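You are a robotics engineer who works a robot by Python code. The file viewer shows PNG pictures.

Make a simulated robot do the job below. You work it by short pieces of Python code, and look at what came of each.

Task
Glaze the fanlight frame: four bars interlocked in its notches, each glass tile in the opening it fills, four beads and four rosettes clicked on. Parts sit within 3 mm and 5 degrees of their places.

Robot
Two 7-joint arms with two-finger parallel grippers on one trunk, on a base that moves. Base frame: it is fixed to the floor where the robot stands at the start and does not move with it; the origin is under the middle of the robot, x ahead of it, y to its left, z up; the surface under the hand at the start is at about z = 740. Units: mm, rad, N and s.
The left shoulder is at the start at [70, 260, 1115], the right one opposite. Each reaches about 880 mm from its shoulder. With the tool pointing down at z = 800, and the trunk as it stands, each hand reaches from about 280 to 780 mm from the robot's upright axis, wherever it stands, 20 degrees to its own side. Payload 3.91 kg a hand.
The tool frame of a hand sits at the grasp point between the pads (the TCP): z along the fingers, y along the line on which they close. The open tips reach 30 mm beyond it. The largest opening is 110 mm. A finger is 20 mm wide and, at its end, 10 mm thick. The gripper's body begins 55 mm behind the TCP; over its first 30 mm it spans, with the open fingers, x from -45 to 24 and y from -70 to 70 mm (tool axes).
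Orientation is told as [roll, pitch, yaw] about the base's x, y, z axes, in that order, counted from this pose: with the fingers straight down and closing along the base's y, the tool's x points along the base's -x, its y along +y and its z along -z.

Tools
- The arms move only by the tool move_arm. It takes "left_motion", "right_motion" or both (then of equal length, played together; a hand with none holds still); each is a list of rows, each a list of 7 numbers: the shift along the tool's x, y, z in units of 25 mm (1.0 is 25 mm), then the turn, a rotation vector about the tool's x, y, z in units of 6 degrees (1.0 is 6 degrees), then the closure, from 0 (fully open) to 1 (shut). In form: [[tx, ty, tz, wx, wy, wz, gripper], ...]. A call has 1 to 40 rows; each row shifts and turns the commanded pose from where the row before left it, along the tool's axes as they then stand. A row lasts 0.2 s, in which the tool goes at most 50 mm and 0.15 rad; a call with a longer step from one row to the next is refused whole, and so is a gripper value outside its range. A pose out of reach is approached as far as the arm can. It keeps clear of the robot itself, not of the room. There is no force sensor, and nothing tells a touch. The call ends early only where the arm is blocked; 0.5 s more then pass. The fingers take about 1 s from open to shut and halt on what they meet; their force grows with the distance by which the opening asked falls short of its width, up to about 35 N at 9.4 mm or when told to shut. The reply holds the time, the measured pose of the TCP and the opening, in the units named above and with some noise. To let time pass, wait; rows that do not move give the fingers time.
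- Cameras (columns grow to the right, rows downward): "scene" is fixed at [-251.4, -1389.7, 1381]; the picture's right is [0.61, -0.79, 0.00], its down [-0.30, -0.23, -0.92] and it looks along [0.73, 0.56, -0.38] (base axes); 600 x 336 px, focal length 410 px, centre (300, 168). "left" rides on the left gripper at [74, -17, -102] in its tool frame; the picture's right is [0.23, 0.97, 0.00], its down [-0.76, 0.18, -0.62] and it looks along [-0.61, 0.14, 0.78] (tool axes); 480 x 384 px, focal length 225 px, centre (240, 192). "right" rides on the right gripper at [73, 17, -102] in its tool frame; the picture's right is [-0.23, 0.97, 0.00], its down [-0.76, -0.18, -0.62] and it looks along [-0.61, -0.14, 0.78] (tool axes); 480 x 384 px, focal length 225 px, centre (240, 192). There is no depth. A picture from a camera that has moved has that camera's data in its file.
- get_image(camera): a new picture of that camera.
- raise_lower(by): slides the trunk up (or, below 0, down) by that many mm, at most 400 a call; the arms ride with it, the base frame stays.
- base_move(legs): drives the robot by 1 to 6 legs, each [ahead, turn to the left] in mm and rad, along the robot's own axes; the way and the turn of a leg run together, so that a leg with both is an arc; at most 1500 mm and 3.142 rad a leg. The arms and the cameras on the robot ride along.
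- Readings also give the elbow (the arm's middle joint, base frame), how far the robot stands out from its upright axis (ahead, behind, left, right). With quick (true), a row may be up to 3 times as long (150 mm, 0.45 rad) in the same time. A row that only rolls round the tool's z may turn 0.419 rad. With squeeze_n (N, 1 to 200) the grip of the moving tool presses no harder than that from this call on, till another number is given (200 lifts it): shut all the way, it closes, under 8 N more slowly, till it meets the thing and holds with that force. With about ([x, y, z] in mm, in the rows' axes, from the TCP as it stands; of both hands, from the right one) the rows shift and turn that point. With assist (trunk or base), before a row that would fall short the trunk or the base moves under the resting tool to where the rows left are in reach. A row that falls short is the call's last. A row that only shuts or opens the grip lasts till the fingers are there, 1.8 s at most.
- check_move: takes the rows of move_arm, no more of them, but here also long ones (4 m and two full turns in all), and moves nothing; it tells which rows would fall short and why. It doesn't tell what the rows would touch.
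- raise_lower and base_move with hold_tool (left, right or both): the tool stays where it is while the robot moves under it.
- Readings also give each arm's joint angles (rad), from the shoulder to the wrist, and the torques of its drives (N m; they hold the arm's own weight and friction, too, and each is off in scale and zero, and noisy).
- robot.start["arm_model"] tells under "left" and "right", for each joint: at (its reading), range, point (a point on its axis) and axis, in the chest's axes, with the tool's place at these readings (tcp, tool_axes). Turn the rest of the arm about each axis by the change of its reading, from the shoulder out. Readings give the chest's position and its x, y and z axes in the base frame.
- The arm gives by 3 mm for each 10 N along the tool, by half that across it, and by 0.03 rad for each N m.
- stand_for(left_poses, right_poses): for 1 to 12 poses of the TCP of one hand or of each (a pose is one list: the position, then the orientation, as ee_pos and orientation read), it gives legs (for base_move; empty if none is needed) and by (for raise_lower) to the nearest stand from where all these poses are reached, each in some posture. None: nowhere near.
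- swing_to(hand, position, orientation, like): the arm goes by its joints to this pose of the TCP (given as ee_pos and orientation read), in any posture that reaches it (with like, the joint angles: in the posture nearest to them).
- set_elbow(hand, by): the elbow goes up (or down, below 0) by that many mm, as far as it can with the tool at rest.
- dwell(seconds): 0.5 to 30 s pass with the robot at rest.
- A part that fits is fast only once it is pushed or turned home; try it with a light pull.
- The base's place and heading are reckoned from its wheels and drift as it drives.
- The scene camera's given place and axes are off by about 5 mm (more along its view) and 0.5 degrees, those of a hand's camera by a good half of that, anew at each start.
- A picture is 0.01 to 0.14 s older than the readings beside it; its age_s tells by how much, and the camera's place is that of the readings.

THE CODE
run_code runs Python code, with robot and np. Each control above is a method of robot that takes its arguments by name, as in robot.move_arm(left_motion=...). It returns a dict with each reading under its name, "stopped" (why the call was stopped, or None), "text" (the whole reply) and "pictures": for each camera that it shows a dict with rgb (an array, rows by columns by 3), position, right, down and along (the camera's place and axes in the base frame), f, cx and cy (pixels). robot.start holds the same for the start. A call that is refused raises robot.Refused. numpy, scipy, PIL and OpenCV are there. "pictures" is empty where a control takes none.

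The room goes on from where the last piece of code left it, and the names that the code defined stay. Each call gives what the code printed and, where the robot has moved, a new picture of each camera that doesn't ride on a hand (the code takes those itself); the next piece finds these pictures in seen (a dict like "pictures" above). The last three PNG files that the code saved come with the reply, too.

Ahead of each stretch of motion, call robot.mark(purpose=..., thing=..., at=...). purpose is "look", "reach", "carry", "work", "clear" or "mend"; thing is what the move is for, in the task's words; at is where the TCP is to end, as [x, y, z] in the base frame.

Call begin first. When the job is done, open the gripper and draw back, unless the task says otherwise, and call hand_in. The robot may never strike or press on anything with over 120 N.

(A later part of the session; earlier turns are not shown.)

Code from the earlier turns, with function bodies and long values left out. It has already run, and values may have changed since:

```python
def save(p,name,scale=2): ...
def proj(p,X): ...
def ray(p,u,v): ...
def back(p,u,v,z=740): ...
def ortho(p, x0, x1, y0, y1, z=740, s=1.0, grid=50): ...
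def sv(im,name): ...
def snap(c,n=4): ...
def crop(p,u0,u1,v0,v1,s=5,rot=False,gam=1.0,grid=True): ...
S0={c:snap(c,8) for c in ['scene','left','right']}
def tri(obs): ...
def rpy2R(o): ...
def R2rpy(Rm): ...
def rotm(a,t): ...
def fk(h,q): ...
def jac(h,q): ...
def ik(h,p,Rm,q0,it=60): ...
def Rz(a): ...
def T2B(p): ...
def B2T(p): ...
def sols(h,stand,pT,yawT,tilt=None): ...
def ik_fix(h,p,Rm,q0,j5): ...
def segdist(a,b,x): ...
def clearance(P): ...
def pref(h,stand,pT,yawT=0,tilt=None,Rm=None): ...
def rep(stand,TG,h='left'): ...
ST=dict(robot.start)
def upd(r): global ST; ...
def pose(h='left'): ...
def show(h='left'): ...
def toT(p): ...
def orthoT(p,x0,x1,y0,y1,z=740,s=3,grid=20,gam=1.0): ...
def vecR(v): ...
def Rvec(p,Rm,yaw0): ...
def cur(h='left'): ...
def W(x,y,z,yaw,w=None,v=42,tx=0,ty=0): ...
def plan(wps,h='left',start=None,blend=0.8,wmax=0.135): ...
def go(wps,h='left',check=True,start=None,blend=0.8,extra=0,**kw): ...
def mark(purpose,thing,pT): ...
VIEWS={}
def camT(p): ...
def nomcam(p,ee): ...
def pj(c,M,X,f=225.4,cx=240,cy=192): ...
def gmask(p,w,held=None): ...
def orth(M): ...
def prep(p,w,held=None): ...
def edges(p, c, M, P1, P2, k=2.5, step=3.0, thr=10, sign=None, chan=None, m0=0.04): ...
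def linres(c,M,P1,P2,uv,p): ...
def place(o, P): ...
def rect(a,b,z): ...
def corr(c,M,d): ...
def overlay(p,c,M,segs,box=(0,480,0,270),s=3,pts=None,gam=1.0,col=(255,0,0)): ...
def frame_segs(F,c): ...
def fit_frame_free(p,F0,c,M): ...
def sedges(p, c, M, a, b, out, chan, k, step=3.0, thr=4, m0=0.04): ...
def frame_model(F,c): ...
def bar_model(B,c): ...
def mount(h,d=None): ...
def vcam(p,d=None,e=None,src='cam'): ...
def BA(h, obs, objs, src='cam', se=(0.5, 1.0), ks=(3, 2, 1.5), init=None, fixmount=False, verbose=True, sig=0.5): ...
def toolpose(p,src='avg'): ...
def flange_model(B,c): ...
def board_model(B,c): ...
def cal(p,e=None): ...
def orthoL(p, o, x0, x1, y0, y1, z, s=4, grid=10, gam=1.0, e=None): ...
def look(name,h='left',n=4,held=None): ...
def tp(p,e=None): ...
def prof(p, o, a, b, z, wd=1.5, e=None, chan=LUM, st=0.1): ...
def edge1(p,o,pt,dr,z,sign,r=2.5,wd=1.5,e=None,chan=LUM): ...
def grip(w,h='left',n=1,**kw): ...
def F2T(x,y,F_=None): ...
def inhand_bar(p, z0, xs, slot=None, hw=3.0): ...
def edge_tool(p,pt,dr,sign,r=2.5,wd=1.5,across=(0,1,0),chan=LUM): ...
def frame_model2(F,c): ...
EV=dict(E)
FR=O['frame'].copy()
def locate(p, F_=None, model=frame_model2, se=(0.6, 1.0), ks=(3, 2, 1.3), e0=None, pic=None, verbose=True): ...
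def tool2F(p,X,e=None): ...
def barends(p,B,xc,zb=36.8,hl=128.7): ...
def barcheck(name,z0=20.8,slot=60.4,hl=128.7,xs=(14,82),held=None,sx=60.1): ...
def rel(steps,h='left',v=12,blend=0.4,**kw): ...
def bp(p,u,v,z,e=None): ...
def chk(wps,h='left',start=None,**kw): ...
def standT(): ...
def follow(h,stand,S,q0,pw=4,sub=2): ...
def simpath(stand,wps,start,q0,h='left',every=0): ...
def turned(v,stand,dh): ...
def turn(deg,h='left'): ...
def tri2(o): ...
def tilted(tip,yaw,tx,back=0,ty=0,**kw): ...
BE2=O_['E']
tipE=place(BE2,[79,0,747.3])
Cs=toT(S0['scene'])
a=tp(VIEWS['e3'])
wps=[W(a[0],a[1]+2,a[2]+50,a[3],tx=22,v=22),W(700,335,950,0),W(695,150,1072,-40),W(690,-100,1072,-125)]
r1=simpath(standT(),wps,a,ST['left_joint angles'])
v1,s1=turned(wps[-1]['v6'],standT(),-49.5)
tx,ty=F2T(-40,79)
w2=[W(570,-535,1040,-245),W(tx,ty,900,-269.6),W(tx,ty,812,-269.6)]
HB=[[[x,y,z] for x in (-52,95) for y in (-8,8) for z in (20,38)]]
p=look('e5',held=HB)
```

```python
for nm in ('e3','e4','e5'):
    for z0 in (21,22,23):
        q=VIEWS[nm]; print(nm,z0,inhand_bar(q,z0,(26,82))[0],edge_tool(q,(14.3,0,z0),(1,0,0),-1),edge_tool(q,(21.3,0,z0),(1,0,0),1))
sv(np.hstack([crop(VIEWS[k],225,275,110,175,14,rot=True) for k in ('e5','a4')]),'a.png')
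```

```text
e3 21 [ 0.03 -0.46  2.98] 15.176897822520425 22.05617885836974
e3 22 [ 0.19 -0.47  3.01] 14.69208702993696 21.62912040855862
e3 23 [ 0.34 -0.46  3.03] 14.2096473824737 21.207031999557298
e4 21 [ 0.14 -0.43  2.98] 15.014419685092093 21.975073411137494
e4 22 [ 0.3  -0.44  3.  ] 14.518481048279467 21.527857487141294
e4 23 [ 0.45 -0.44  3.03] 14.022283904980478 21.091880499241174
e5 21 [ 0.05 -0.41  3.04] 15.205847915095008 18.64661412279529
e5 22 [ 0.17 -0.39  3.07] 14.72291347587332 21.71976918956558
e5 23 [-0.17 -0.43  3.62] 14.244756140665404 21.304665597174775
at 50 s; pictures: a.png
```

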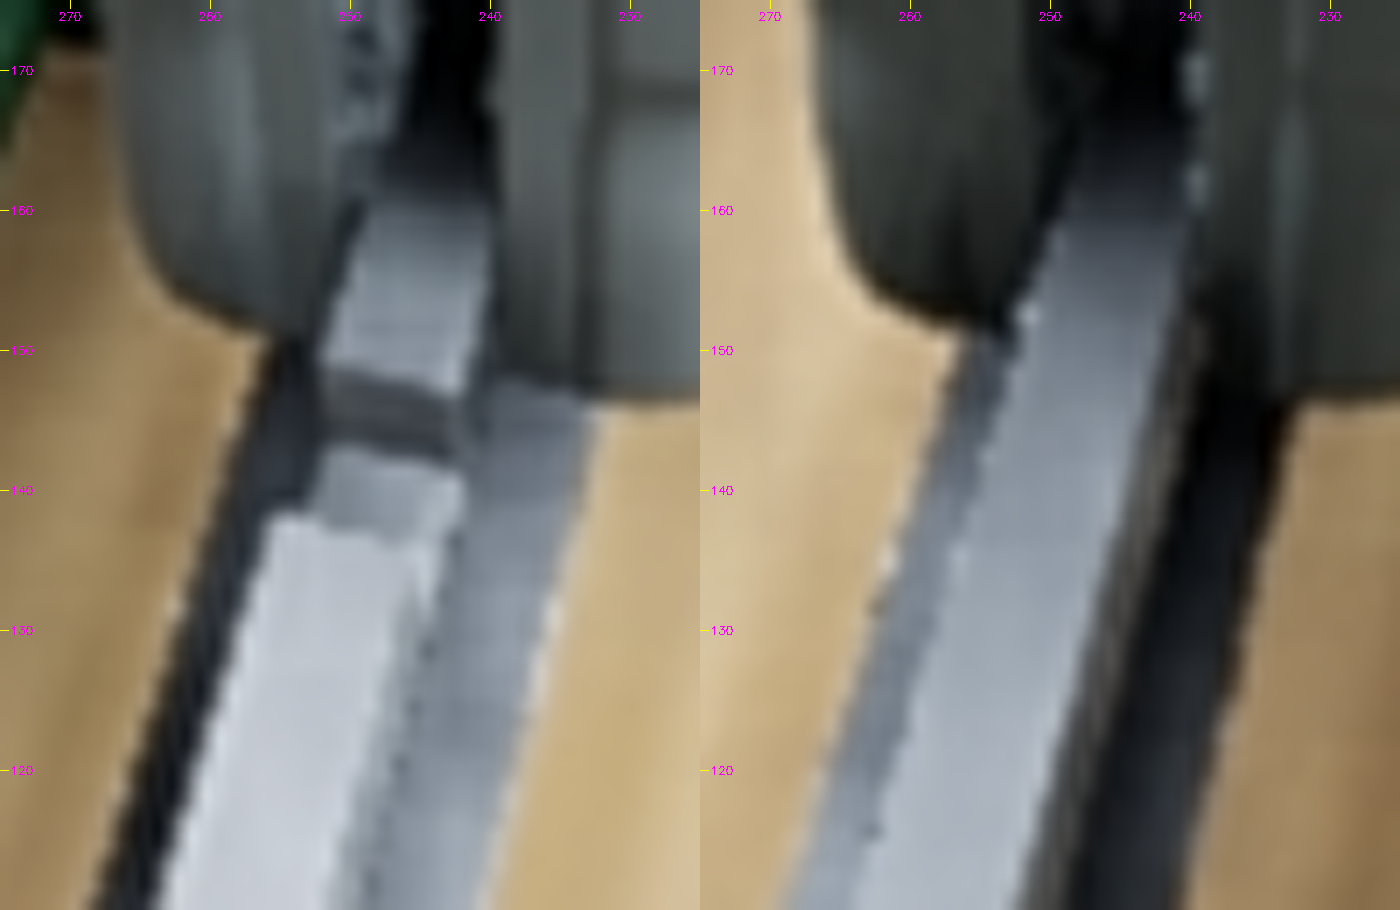

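```python
def inh_ends(p,IH):
    # IH: xc (bar centre in tool x), y0, yaw, zb (bottom), hl
    xc,y0,yw,zb,hl=IH; return tool2F(p,[[xc+s*hl,y0+(xc+s*hl)*np.deg2rad(yw),zb] for s in (1,0,-1)])
def align(p,IH,target,axis):
    # returns dx,dy,dyaw (about the TCP) that put the part's centre on target and along the frame's axis
    E_=inh_ends(p,IH); d=E_[0]-E_[2]; ang=np.rad2deg(np.arctan2(d[1],d[0])); dyaw=-((ang-(90 if axis=='y' else 0)+90)%180-90)
    t=tool2F(p,[0,0,0]); c=t+Rz(np.deg2rad(dyaw))@(E_[1]-t)
    return np.array([target[0]-c[0],target[1]-c[1],dyaw]),E_
IH=[78.4,0.3,-0.43,38.2,128.7]
dl,E_=align(VIEWS['e5'],IH,(-39.9,0),'y'); print(dl,E_)
mark('work','second long bar',[tx,ty,789])
t5=tp(VIEWS['e5'],VIEWS['e5']['e'])
rel([(dl[0],dl[1],-20,dl[2],-t5[4],-t5[5]),(dl[0],dl[1],768.7-E_[1,2],dl[2],-t5[4],-t5[5])],v=12,extra=1)
ELAST=VIEWS['e5']['e']*[1,1,0,0,0,1]
def relook(name,held=None,se=(1.2,1.2,0.7,1,1,2.5),pic=None,model=frame_model2,h='left'):
    global ELAST
    p=look(name,h=h,held=held); locate(p,se=se,e0=ELAST,ks=(3,2,1.3),pic=pic,model=model); return p
p=relook('e6',HB); dl,E_=align(p,IH,(-39.9,0),'y'); print(dl); print(E_); print(inhand_bar(p,22.2,(26,82))[0])
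```

```text
[ 0.72 -0.51 -0.2 ] [[ -39.89 -128.19  799.66]
 [ -40.34    0.51  799.76]
 [ -40.8   129.21  799.86]]
rows 5 err [-0.01, -1.06, -0.24, -0.25, -0.13, -0.12]
left t 52.1 T [ 536.36 -528.17  806.5 ] rpyT [-0.17, 0.17, 90.08] w 5.6 q [1.749, 0.086, -2.231, 1.833, -0.908, 0.016, -0.632] elbT [ 660.14 -391.78 1216.2 ] chest z 1167.8
locate e [-1.13 -2.17  0.24  2.4  -0.44  0.32] sd [0.1  0.14 0.09 0.8  0.88 0.88] n 306 med|r| 0.15
[0.46 0.72 0.26]
[[ -41.3  -129.42  768.81]
 [ -40.72   -0.72  768.67]
 [ -40.13  127.98  768.53]]
[ 0.19 -0.37  3.07]
at 52 s; pictures: scene
```

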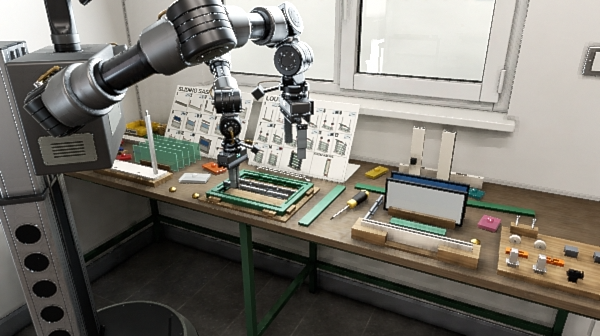

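```python
ELAST=VIEWS['e6']['e']*[1,1,0,0,0,1]
rel([(0.25,0.4,-0.6,0.13),(0.25,0.4,-4.4,0.13)],v=2.5,extra=1)
p=relook('e7',HB,se=(1.2,1.2,0.7,1.5,1.5,2.5)); dl,E_=align(p,IH,(-39.9,0),'y'); print(dl); print(E_); print(inhand_bar(p,22.2,(26,82))[0],ST['left_joint torques'])
```

```text
rows 4 err [-0.23, 0.2, 0.5, -0.07, -0.34, -0.17]
left t 52.9 T [ 536.38 -527.56  802.6 ] rpyT [-0.17, 0.34, 90.14] w 0.0 q [1.74, 0.086, -2.234, 1.829, -0.904, 0.005, -0.634] elbT [ 660.74 -390.77 1211.6 ] chest z 1167.8
locate e [-1.59 -3.01  0.14  2.27  0.49 -0.77] sd [0.12 0.12 0.1  1.02 1.14 0.78] n 281 med|r| 0.14
[0.59 0.9  0.27]
[[ -41.46 -129.6   765.52]
 [ -40.86   -0.9   765.14]
 [ -40.25  127.8   764.77]]
[-1.58  0.09  2.9 ] [22.48, 1.48, 5.91, 0.79, -0.09, 0.15, -0.04]
at 53 s; pictures: scene
```

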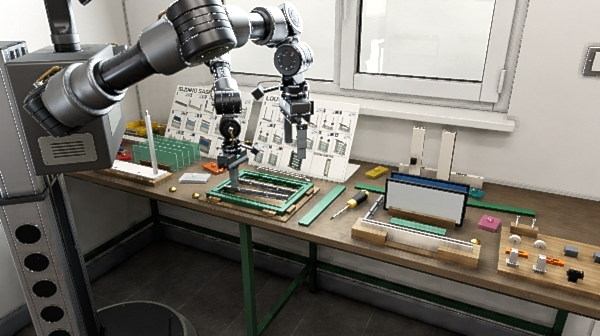

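```python
sv(crop(VIEWS['e7'],0,480,0,270,3,rot=True),'a.png'); sv(crop(VIEWS['e6'],0,480,0,270,3,rot=True),'b.png')
sv(crop(snap('scene',4),190,330,130,230,9),'c.png')
```

```text
at 53 s; pictures: a.png, b.png, c.png
```

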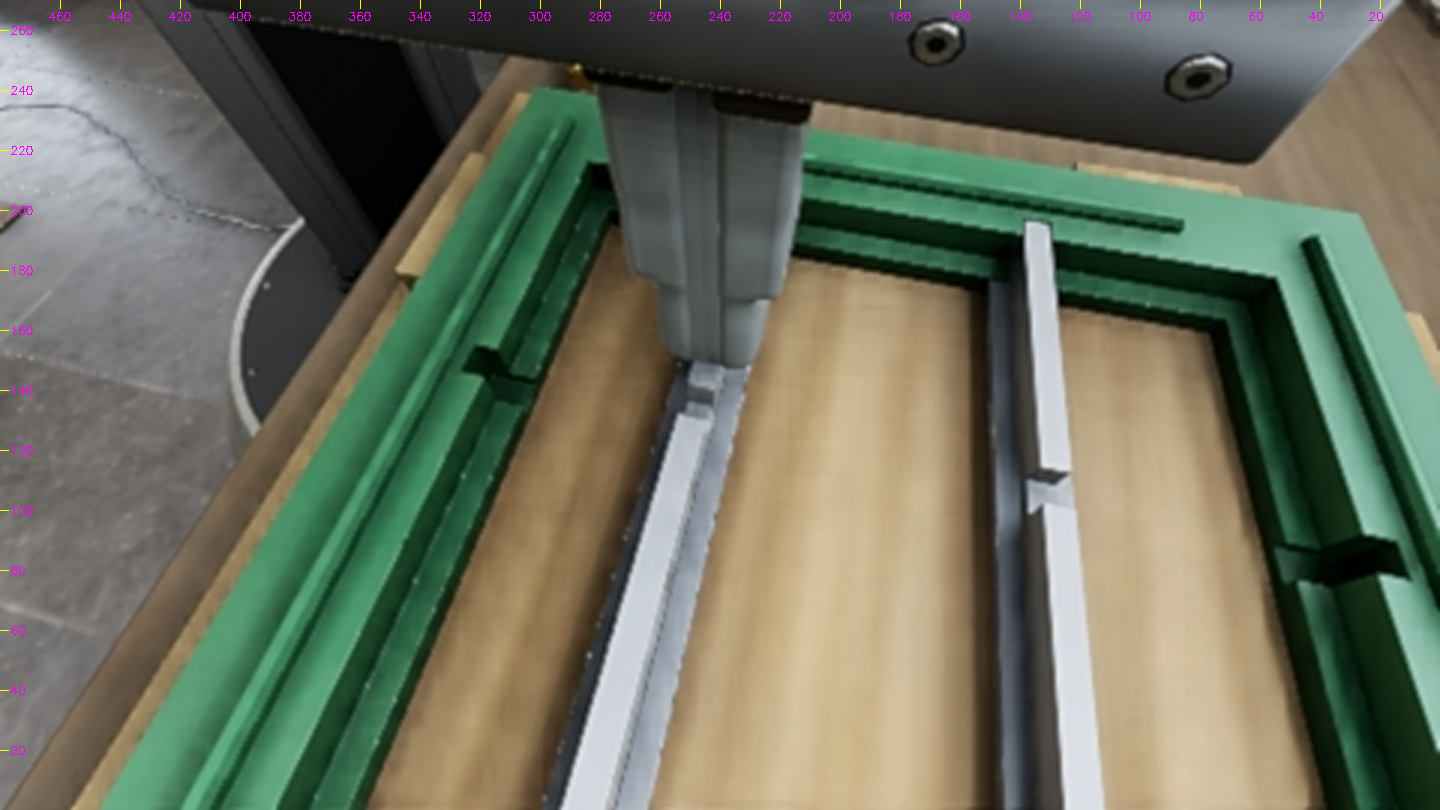

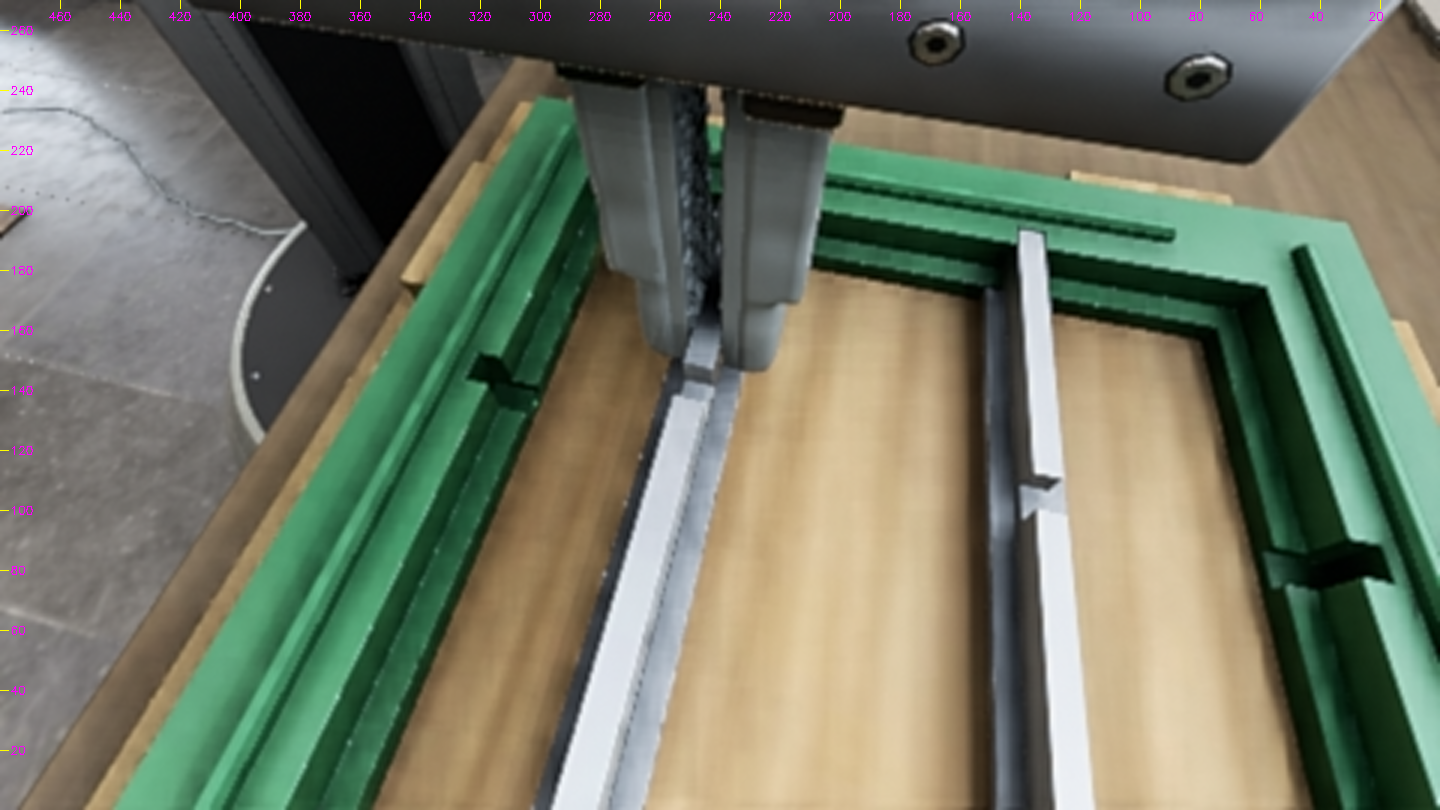

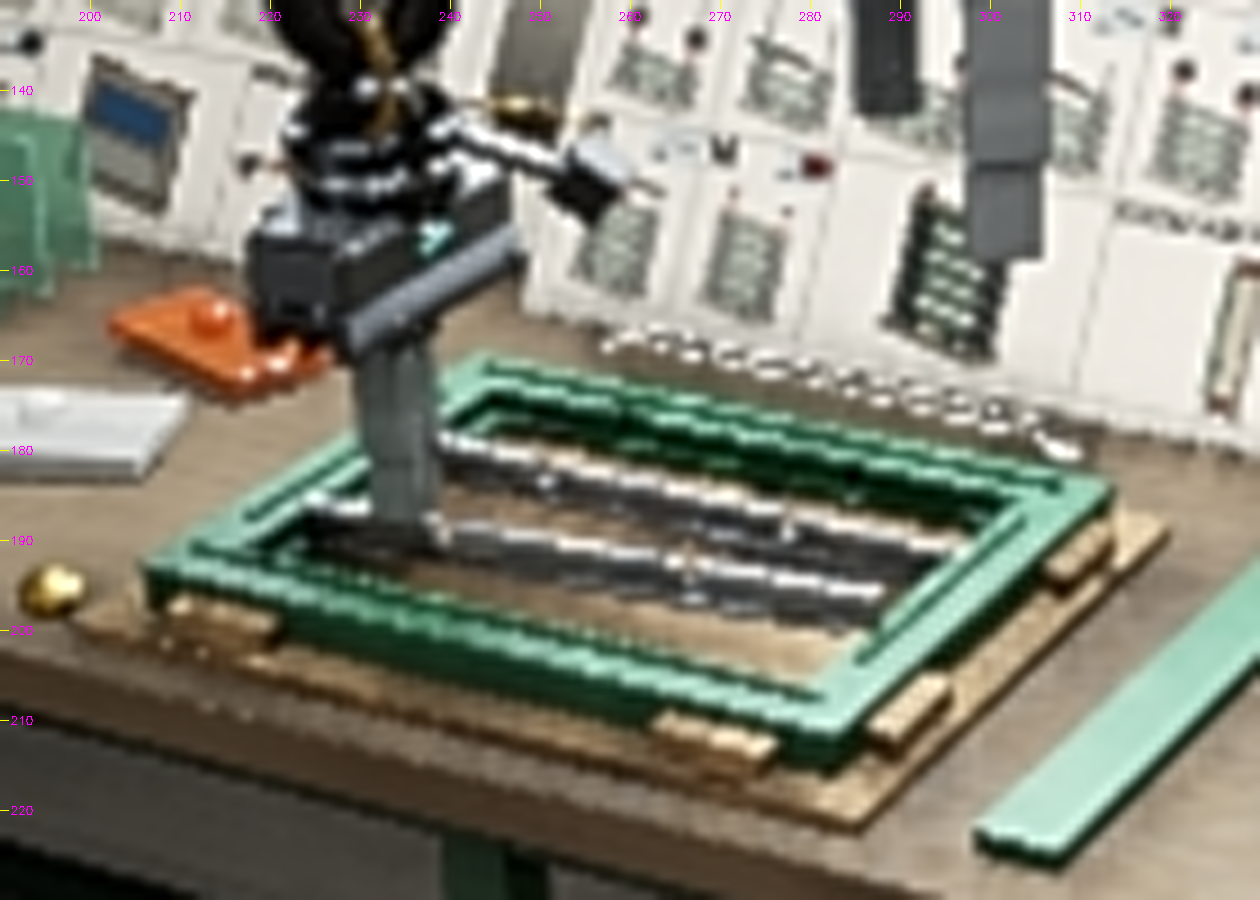

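```python
p=VIEWS['e7']
for z in (766.7,769,771,773):
    r=[edge1(p,FR,(-40,y),(0,1),z,sg,e=p['e'],r=2.5) for y,sg in [(56.9,-1),(63.9,1)]]
    w=[[edge1(p,FR,(x,y),(1,0),z,sg,e=p['e'],r=1.8,wd=4) for x,sg in [(-43,1),(-37,-1)]] for y in (50,30,10)]
    print(z,np.array(r),np.array(w).ravel())
print('A',[edge1(p,FR,(32,y),(0,1),766.7,sg,e=p['e']) for y,sg in [(56.9,-1),(63.9,1)]],[[edge1(p,FR,(x,y),(1,0),766.7,sg,e=p['e'],r=1.8,wd=4) for x,sg in [(29,1),(35,-1)]] for y in (100,30)])
sv(orthoL(p,FR,-100,60,-10,150,766.7,8,e=p['e']),'a.png')
pr=look('r1',h='right'); sv(crop(pr,200,480,0,230,5,rot=True),'b.png'); show('right')
```

```text
766.7 [58.22 65.07] [-44.3  -37.69 -44.56 -38.01 -44.84 -38.21]
769 [57.28 64.04] [-43.89 -37.4  -44.18 -37.78 -44.46 -37.95]
771 [56.47 63.15] [-43.57 -37.07 -43.86 -37.54 -44.11 -37.73]
773 [55.68 62.26] [-43.25 -36.67 -43.54 -37.28 -43.78 -37.48]
A [56.51292330436825, 63.589237598530985] [[28.663310161761963, 34.86348607438143], [28.90496627066278, 34.904064144445506]]
right t 52.9 T [ 331.7  -872.35 1062.  ] rpyT [0.0, -0.06, -46.85] w 110.0 q [2.108, 0.545, -2.009, 1.497, -1.468, 0.463, 2.447] elbT [  95.58 -815.32 1329.2 ] chest z 1167.8
at 53 s; pictures: a.png, b.png
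```

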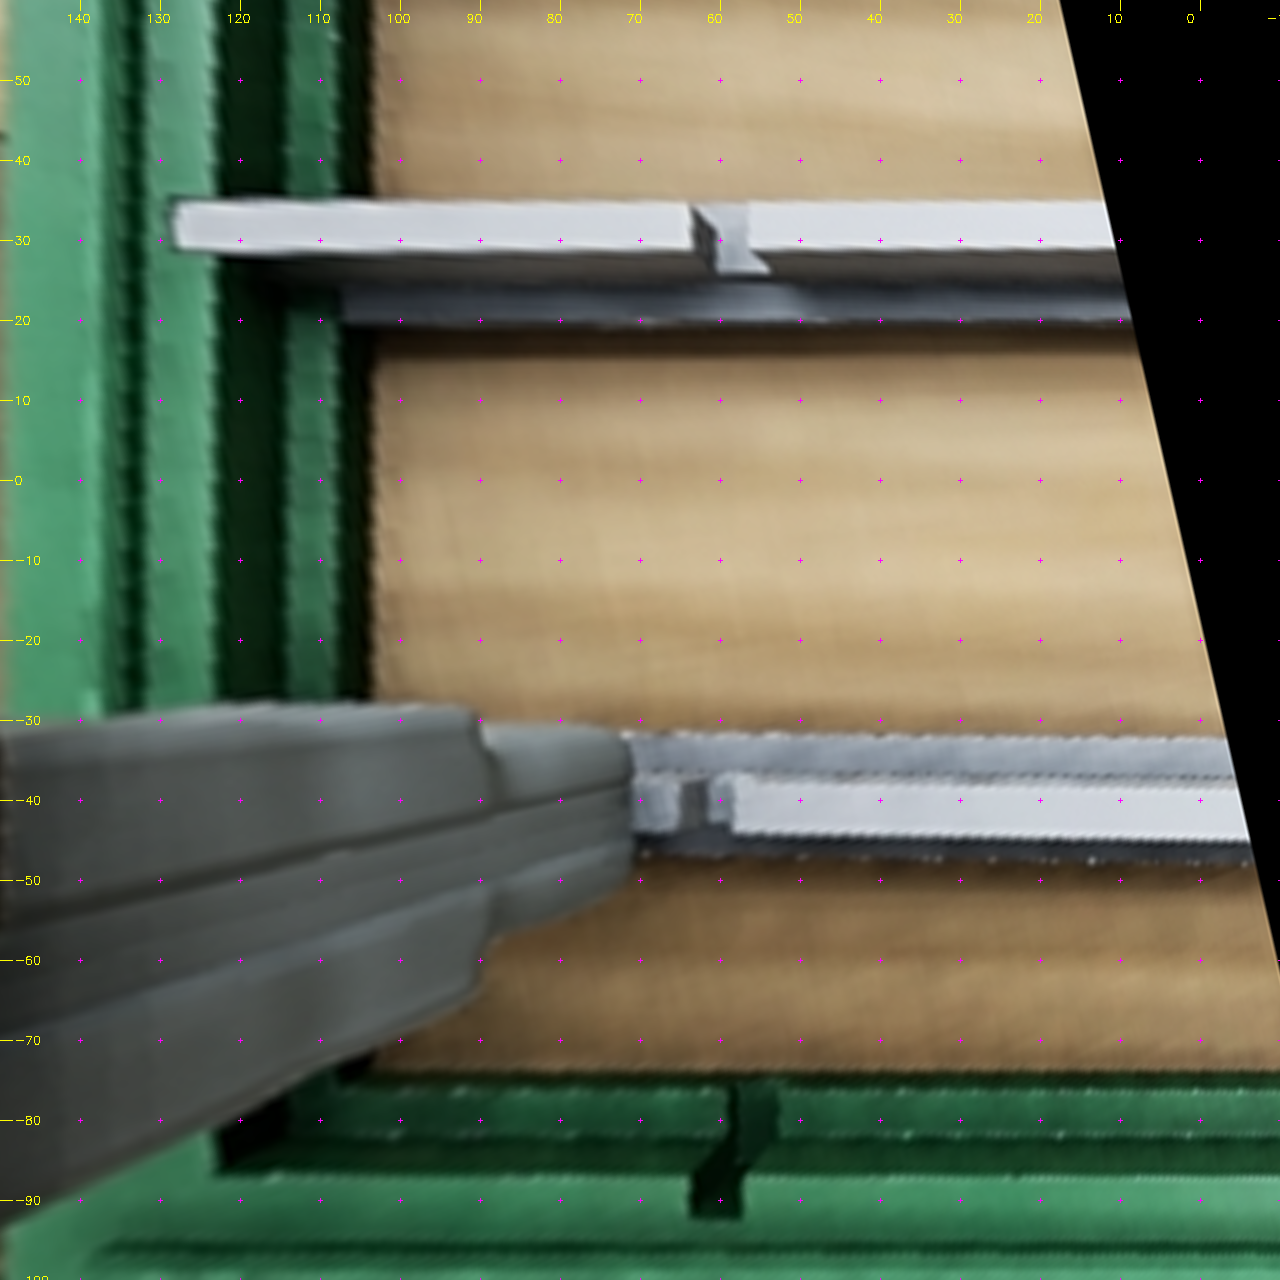

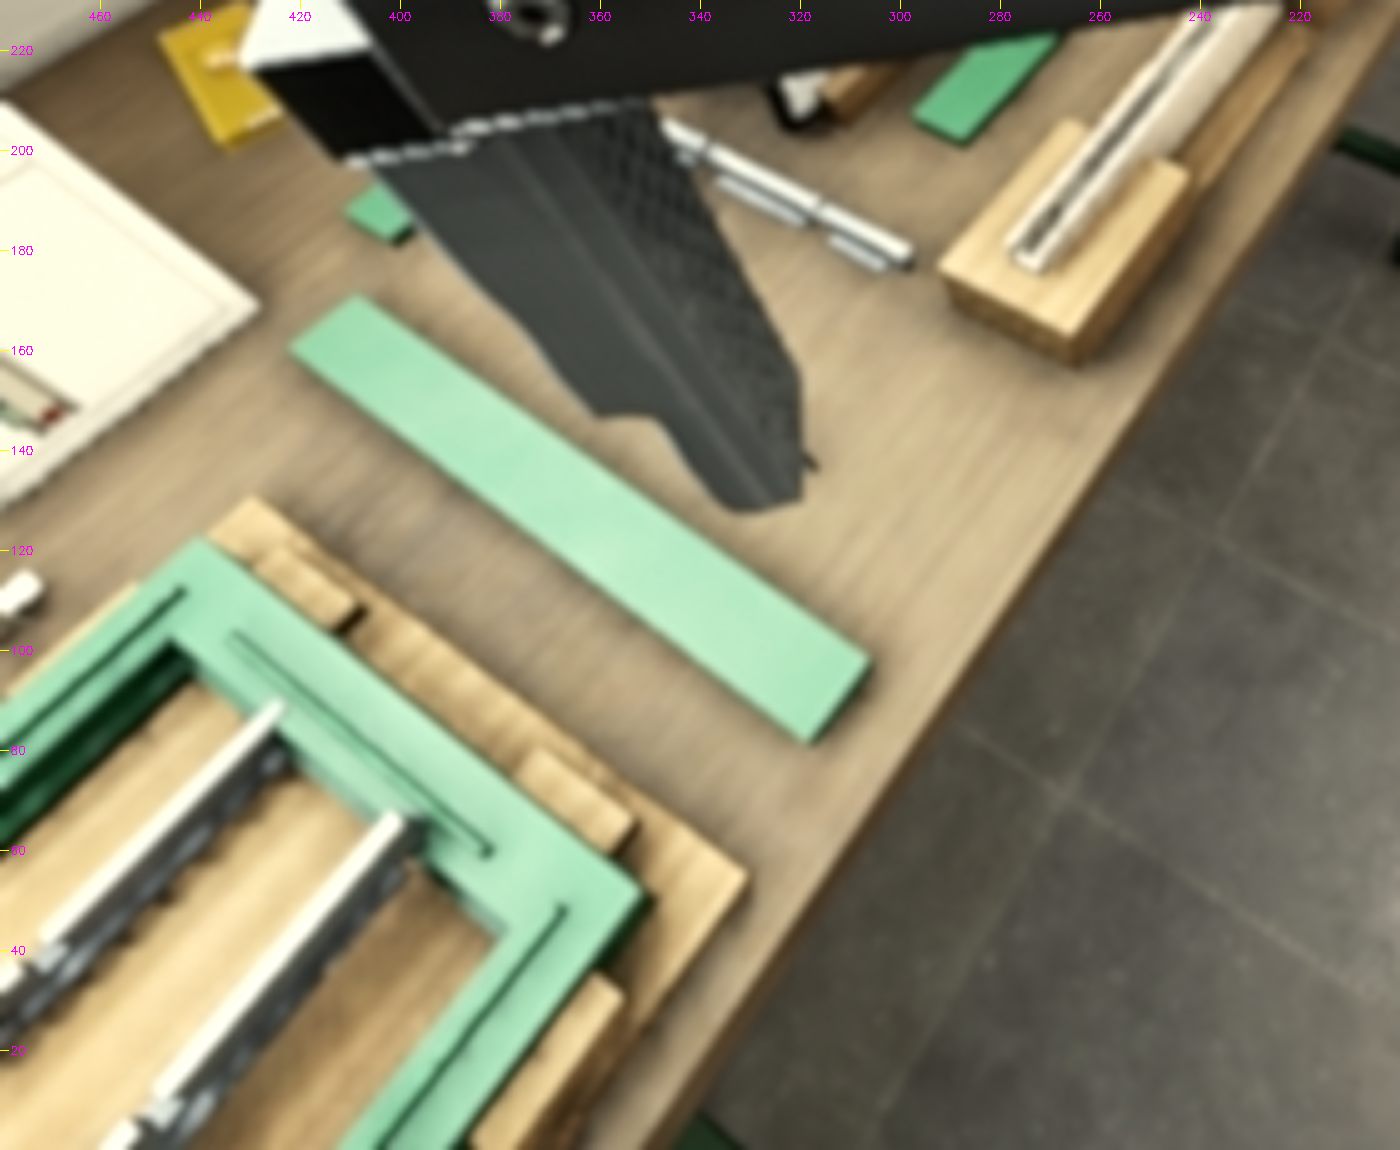

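```python
ELAST=np.array([-1.3,-2.6,0,0,0,0])
def FW(x,y,z,yaw,**kw):
    # waypoint from frame coordinates, allowing for the odometry offset
    t=F2T(x,y)-ELAST[:2]; return W(t[0],t[1],z,yaw-np.rad2deg(ELAST[5]/1000),**kw)
g=FW(-40.6,-66+1.9,798.3,-269.9,tx=-3.56,v=14)
mark('mend','second long bar',g['v6'])
a=tp(VIEWS['e7'])
go([W(a[0],a[1],820,a[3],w=14,v=20),FW(-40.6,-63,822,-269.9,tx=-3.56,w=20,v=40),g],start=a,blend=0.6)
p=relook('e8',held=[[[x,y,z] for x in (-130,66) for y in (-8,8) for z in (19,38)]],pic='a.png'); print(tp(p,p['e']),tool2F(p,[0,0,30]))
```

```text
rows 8 err [-0.34, -0.11, -1.8, -0.02, 0.41, 0.28]
left t 55.1 T [ 537.34 -669.51  796.5 ] rpyT [0.29, 3.15, 90.08] w 19.8 q [1.62, -0.148, -2.155, 1.182, -0.983, 0.232, -0.925] elbT [ 590.82 -447.88 1170.7 ] chest z 1167.3
locate e [-0.52 -1.92 -0.16  0.31  0.2   1.25] sd [0.09 0.04 0.07 0.88 0.84 0.58] n 274 med|r| 0.12
[ 536.68 -671.52  796.95 -269.84   -3.1     0.27] [-40.45 -65.24 766.99]
at 55 s; pictures: scene, a.png
```

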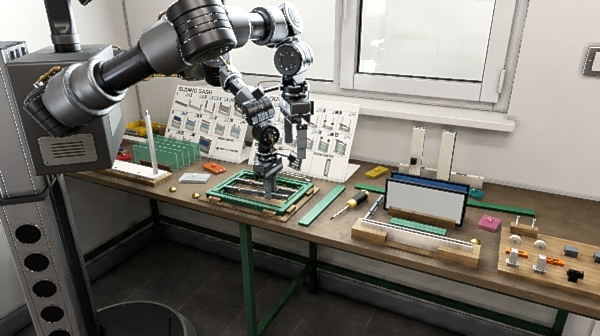

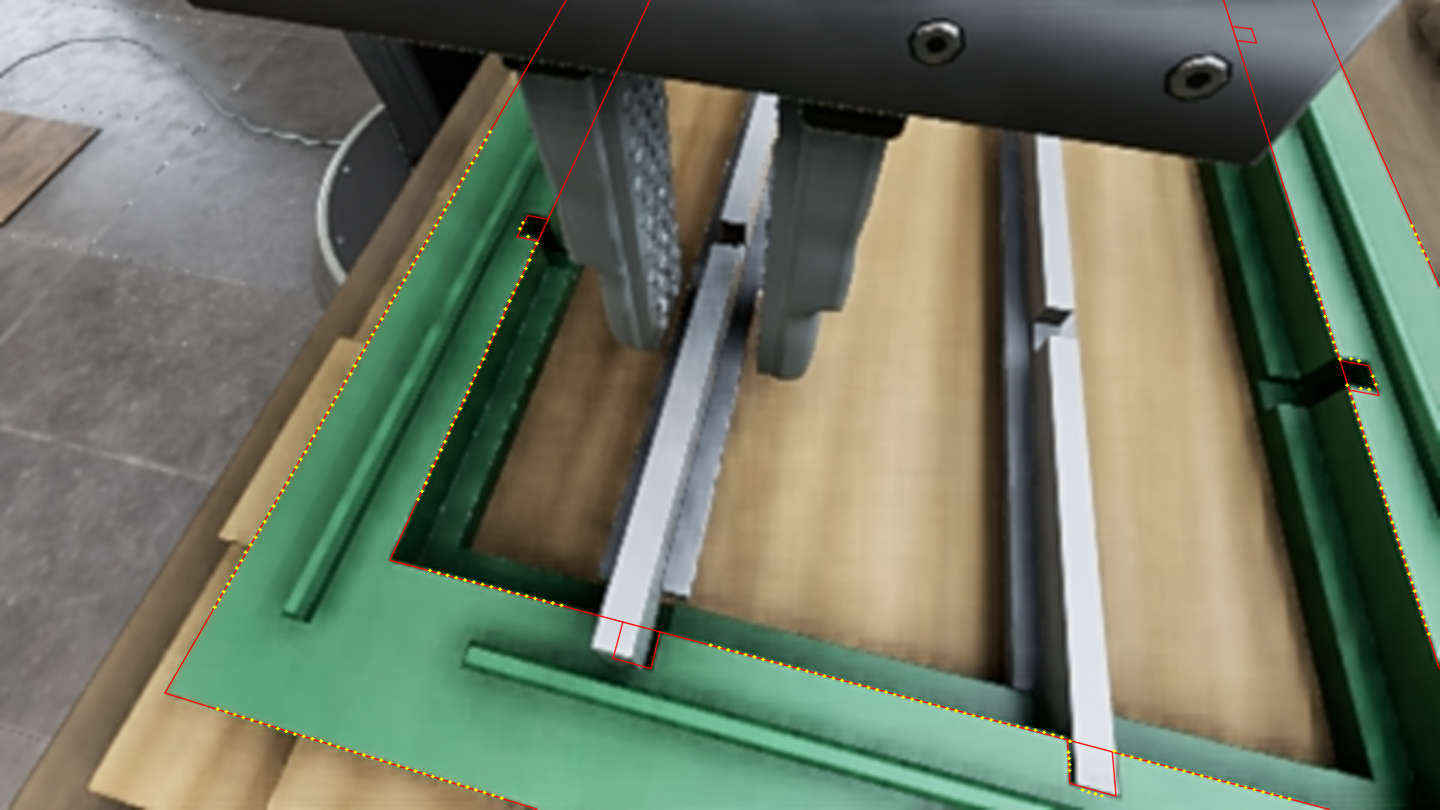

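```python
def endcheck(p,ztop,x0=-40.8):
    ye=edge1(p,FR,(x0,-128),(0,1),ztop,1,e=p['e'],r=2.5,wd=1.2)
    w=[edge1(p,FR,(x,-122),(1,0),ztop-0.4*(ztop-766.7)/16,sg,e=p['e'],r=1.8,wd=3) for x,sg in [(x0-3,1),(x0+3,-1)]]
    print('end y %.2f  x %.2f  width %.2f'%(ye,np.mean(w),w[1]-w[0])); return np.mean(w),ye
endcheck(VIEWS['e8'],782.7)
upd(robot.move_arm(left_motion=[[0,0,-1.0/25,0,0,0,1-16/110]])); grip(0)
ELAST=VIEWS['e8']['e']*[1,1,0,0,0,1]
HB=[[[x,y,z] for x in (-130,66) for y in (-8,8) for z in (17,38)]]
p=relook('e9',held=HB); print(tp(p,p['e']),tool2F(p,[0,0,30])); endcheck(p,782.7); print(inhand_bar(p,19,(14,58)))
sv(crop(p,200,320,20,200,7,rot=True),'a.png')
```

```text
end y -128.79  x -40.23  width 8.16
left t 56.8 T [ 537.02 -671.18  797.4 ] rpyT [0.0, 3.5, 90.26] w 14.9 q [1.623, -0.145, -2.154, 1.19, -0.979, 0.22, -0.918] elbT [ 593.6  -445.56 1168.  ] chest z 1167.4
locate e [-0.29 -1.26 -0.32  0.17  0.27  0.64] sd [0.09 0.05 0.07 0.86 0.84 0.57] n 285 med|r| 0.1
[ 536.84 -671.94  797.88 -269.78   -3.48    0.02] [-40.17 -65.87 767.93]
end y -128.84  x -39.91  width 7.07
(array([ 0.04, -0.47,  3.08]), np.float64(0.09714045227692752), [38, 39])
at 57 s; pictures: scene, a.png
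```

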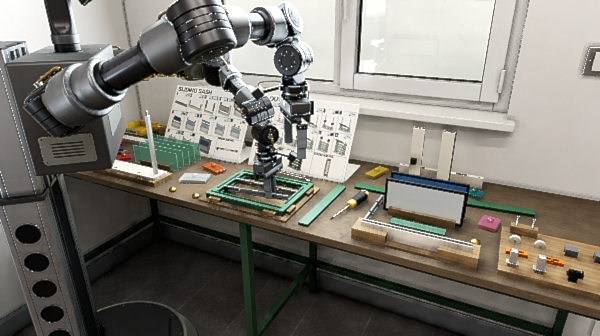

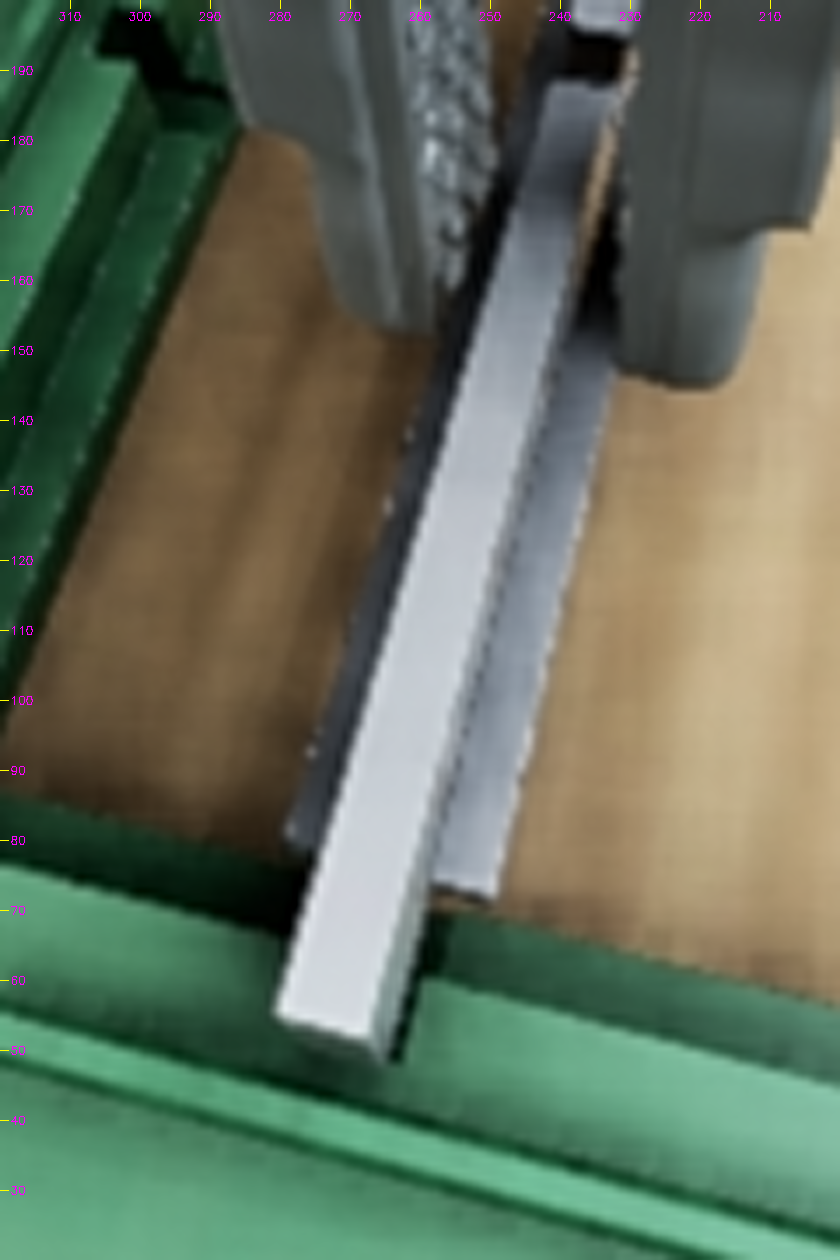

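```python
def relT(steps,h='left',v=12,blend=0.4,**kw):
    a=cur(h); wps=[]
    for s in steps:
        s=list(s)+[0]*(6-len(s)); dxy=Rz(np.deg2rad(FR[2]))@[s[0],s[1],0]
        wps.append(dict(v6=a+np.array([dxy[0],dxy[1],s[2],s[3],s[4],s[5]]),w=None,v=v))
    return go(wps,h,check=False,start=a,blend=blend,**kw)
print(tool2F(VIEWS['e9'],[[62,0.04-0.51,19],[62,0.04-0.51,35]]))
relT([(0.45,1.4,0,0.1),(0.45,1.2,-2.5,0.1,0.73)],v=1.5,extra=1)
p=relook('e10',held=HB,se=(1.2,1.2,0.7,1.5,1.5,2.5)); print(tp(p,p['e']),tool2F(p,[[0,0,30],[62,-0.47,35]])); print(inhand_bar(p,19,(14,58)),edge_tool(p,(63,-0.5,19),(1,0,0),-1),edge_tool(VIEWS['e9'],(63,-0.5,19),(1,0,0),-1))
sv(crop(p,200,320,20,200,7,rot=True),'a.png')
```

```text
[[ -40.29 -127.09  782.68]
 [ -40.31 -128.06  766.71]]
rows 5 err [-0.19, 0.07, -1.1, -0.04, 0.19, -0.06]
left t 57.9 T [ 537.26 -669.9   793.8 ] rpyT [-0.06, 2.58, 90.31] w 14.9 q [1.618, -0.154, -2.161, 1.171, -0.988, 0.236, -0.925] elbT [ 590.5  -452.81 1167.9 ] chest z 1167.4
locate e [ 0.26 -2.03  0.31  0.13  0.32  1.04] sd [0.1  0.05 0.07 1.14 1.06 0.58] n 279 med|r| 0.1
[ 537.58 -671.28  795.31 -269.59   -2.63   -0.04] [[ -39.39  -64.77  765.35]
 [ -39.32 -126.94  763.2 ]]
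(array([ 0.16, -0.46,  3.08]), np.float64(0.09367905809733319), [40, 39]) 63.732622519200575 63.7345316402278
at 58 s; pictures: scene, a.png
```

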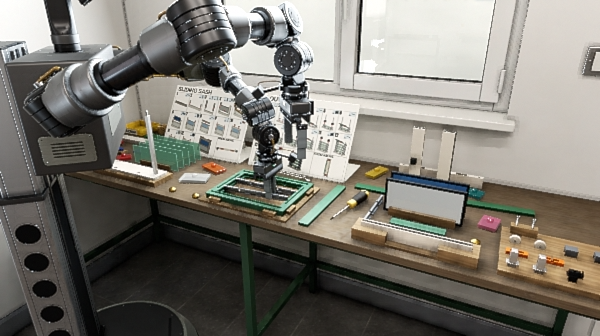

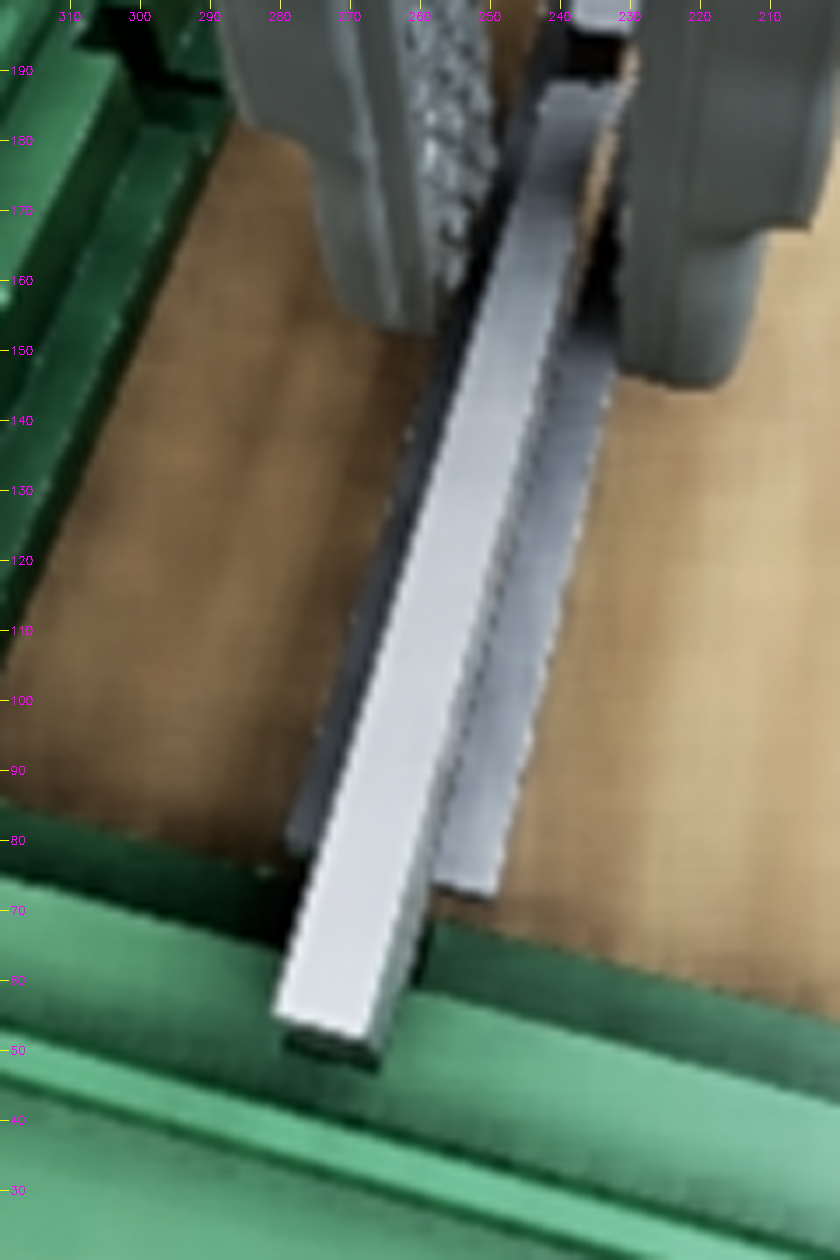

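```python
relT([(-0.35,-2.0,-10.6,-0.05,2.63)],v=4,extra=1)
p=relook('e11',held=HB,se=(1.2,1.2,0.7,1.5,1.5,2.5)); print(tp(p,p['e'])); print(tool2F(p,[[63.7,-0.4,19],[-193.7,1.5,19]])); print(inhand_bar(p,19,(14,58)),edge_tool(p,(63,-0.5,19),(1,0,0),-1))
sv(crop(p,0,480,0,270,3,rot=True),'a.png')
```

```text
rows 5 err [0.21, 1.92, 2.3, 0.05, -0.11, 0.24]
left t 59.4 T [ 537.15 -669.98  785.5 ] rpyT [0.17, 0.06, 90.31] w 14.9 q [1.574, -0.194, -2.161, 1.063, -1.038, 0.278, -0.99] elbT [ 578.84 -456.31 1150.8 ] chest z 1170.3
locate e [-0.29 -2.16 -0.05 -0.1   0.43 -1.34] sd [0.09 0.04 0.07 1.2  1.04 0.58] n 265 med|r| 0.14
[ 537.14 -672.19  785.51 -269.71   -0.1     0.15]
[[ -40.03 -128.03  766.62]
 [ -39.75  129.38  766.18]]
(array([ 0.3 , -0.34,  3.07]), np.float64(0.09546613852747578), [40, 39]) 63.898430799996106
at 59 s; pictures: scene, a.png
```

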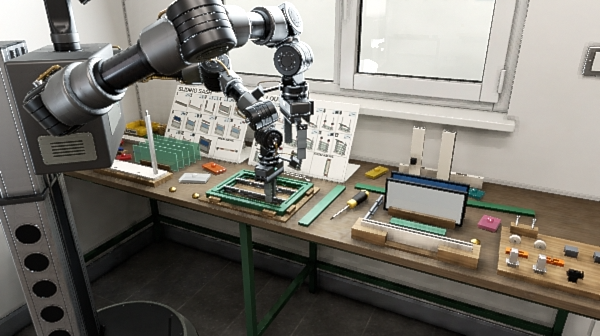

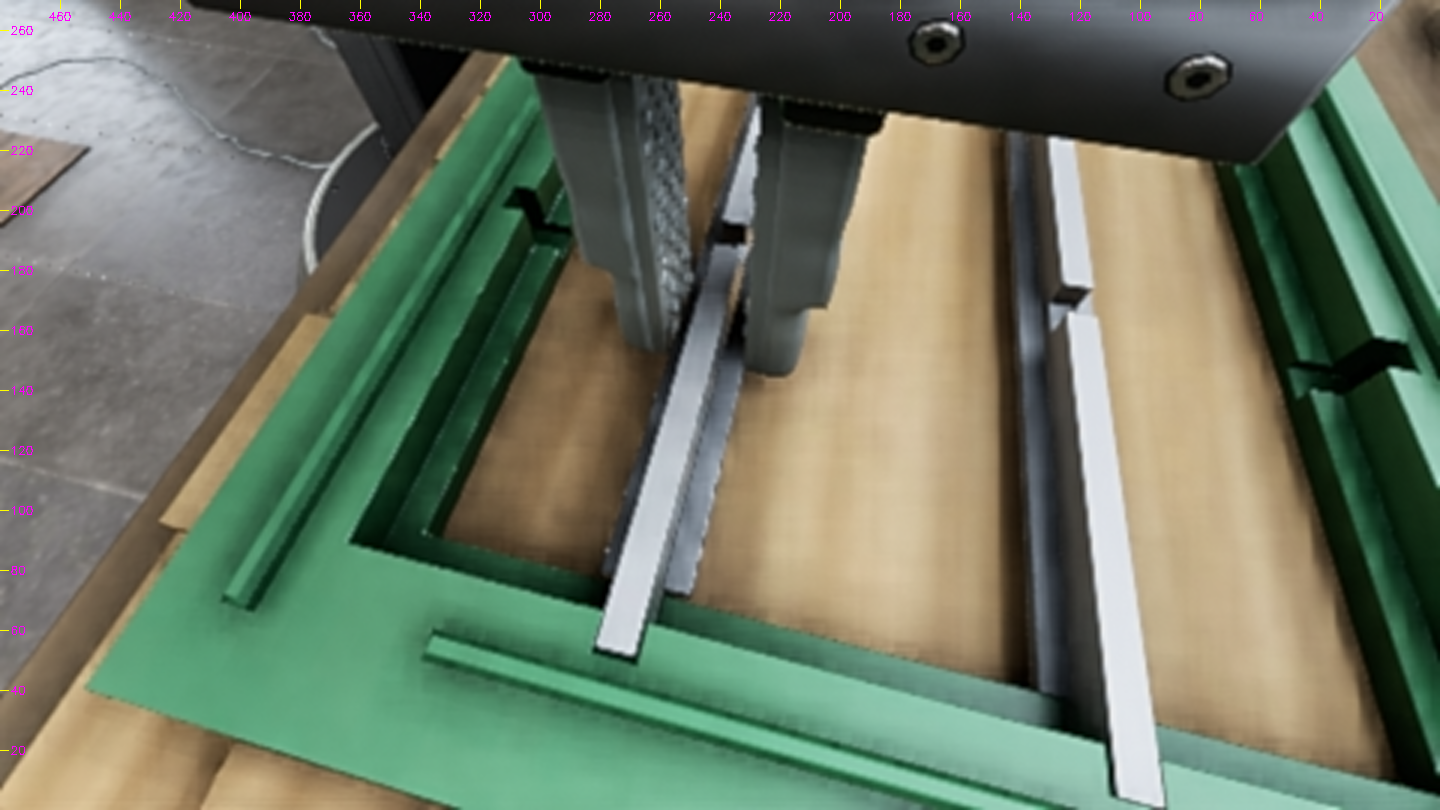

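```python
st=standT(); a=cur(); a[4:]=0
v0=np.array([600,-570,960,-250,0,0.]); q0=follow('left',st,plan([W(*v0[:4])],start=a)[1],ST['left_joint angles'])[-1][1]
for dh in (55,62,70,78):
    v1,s1=turned(v0,st,dh); print(dh,v1, 'right hand',turned(cur('right'),st,dh)[0][:3])
    print('   ',simpath(s1,[W(640,200,940,-180),W(575,272,890,-180),W(522,271,830,-180),W(522,271,775,-180)],v1,q0))
    print('   ',simpath(s1,[W(640,200,940,-180),W(575,272,890,-180,tx=-8),W(522,271,830,-180,tx=-8),W(522,271,775,-180,tx=-8)],v1,q0))
sv(crop(seen['scene'],130,330,0,200,5),'a.png')
```

```text
55 [ 672.88  -72.71  960.   -195.      0.      0.  ] right hand [ 766.52 -466.05 1061.9 ]
    {'bad': [], 'post': 103, 'wall': 15, 'q': array([ 1.43,  1.12, -1.86,  1.78, -1.18, -0.14, -1.07]), 'elb': array([ 330.64,  367.2 , 1134.58]), 'margin': array([0.97, 0.57, 0.36, 0.67, 0.21, 1.63, 1.93])}
    {'bad': [], 'post': 103, 'wall': 10, 'q': array([ 1.37,  1.16, -1.78,  1.71, -1.14, -0.  , -1.18]), 'elb': array([ 315.24,  372.35, 1128.84]), 'margin': array([0.97, 0.57, 0.37, 0.74, 0.23, 1.63, 1.82])}
62 [ 647.28  -11.39  960.   -188.      0.      0.  ] right hand [ 788.15 -390.38 1061.9 ]
    {'bad': [], 'post': 95, 'wall': 27, 'q': array([ 1.5 ,  0.91, -1.96,  1.67, -1.14, -0.08, -1.08]), 'elb': array([ 328.54,  355.78, 1141.76]), 'margin': array([0.97, 0.57, 0.36, 0.78, 0.28, 1.63, 1.92])}
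    {'bad': [], 'post': 95, 'wall': 20, 'q': array([ 1.47,  0.95, -1.9 ,  1.61, -1.11,  0.05, -1.19]), 'elb': array([ 314.32,  362.01, 1135.11]), 'margin': array([0.97, 0.57, 0.37, 0.83, 0.3 , 1.63, 1.82])}
70 [ 609.13   54.26  960.   -180.      0.      0.  ] right hand [ 801.38 -301.44 1061.9 ]
    {'bad': [], 'post': 71, 'wall': 48, 'q': array([ 1.54,  0.67, -2.01,  1.53, -1.11, -0.01, -1.12]), 'elb': array([ 322.44,  335.48, 1146.2 ]), 'margin': array([0.97, 0.57, 0.36, 0.84, 0.33, 1.59, 1.88])}
    {'bad': [], 'post': 71, 'wall': 40, 'q': array([ 1.51,  0.71, -1.97,  1.46, -1.08,  0.13, -1.21]), 'elb': array([ 310.98,  341.93, 1139.96]), 'margin': array([0.97, 0.57, 0.37, 0.84, 0.35, 1.58, 1.79])}
78 [ 562.21  113.96  960.   -172.      0.      0.  ] right hand [ 802.1  -211.52 1061.9 ]
    {'bad': [], 'post': 54, 'wall': 75, 'q': array([ 1.54,  0.44, -2.03,  1.35, -1.1 ,  0.07, -1.19]), 'elb': array([ 313.9 ,  307.7 , 1145.24]), 'margin': array([0.97, 0.49, 0.34, 0.84, 0.35, 1.48, 1.82])}
    {'bad': [], 'post': 54, 'wall': 69, 'q': array([ 1.52,  0.47, -2.02,  1.27, -1.07,  0.22, -1.27]), 'elb': array([ 306.37,  312.9 , 1140.31]), 'margin': array([0.97, 0.5 , 0.35, 0.84, 0.36, 1.47, 1.73])}
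at 59 s; pictures: a.png
```

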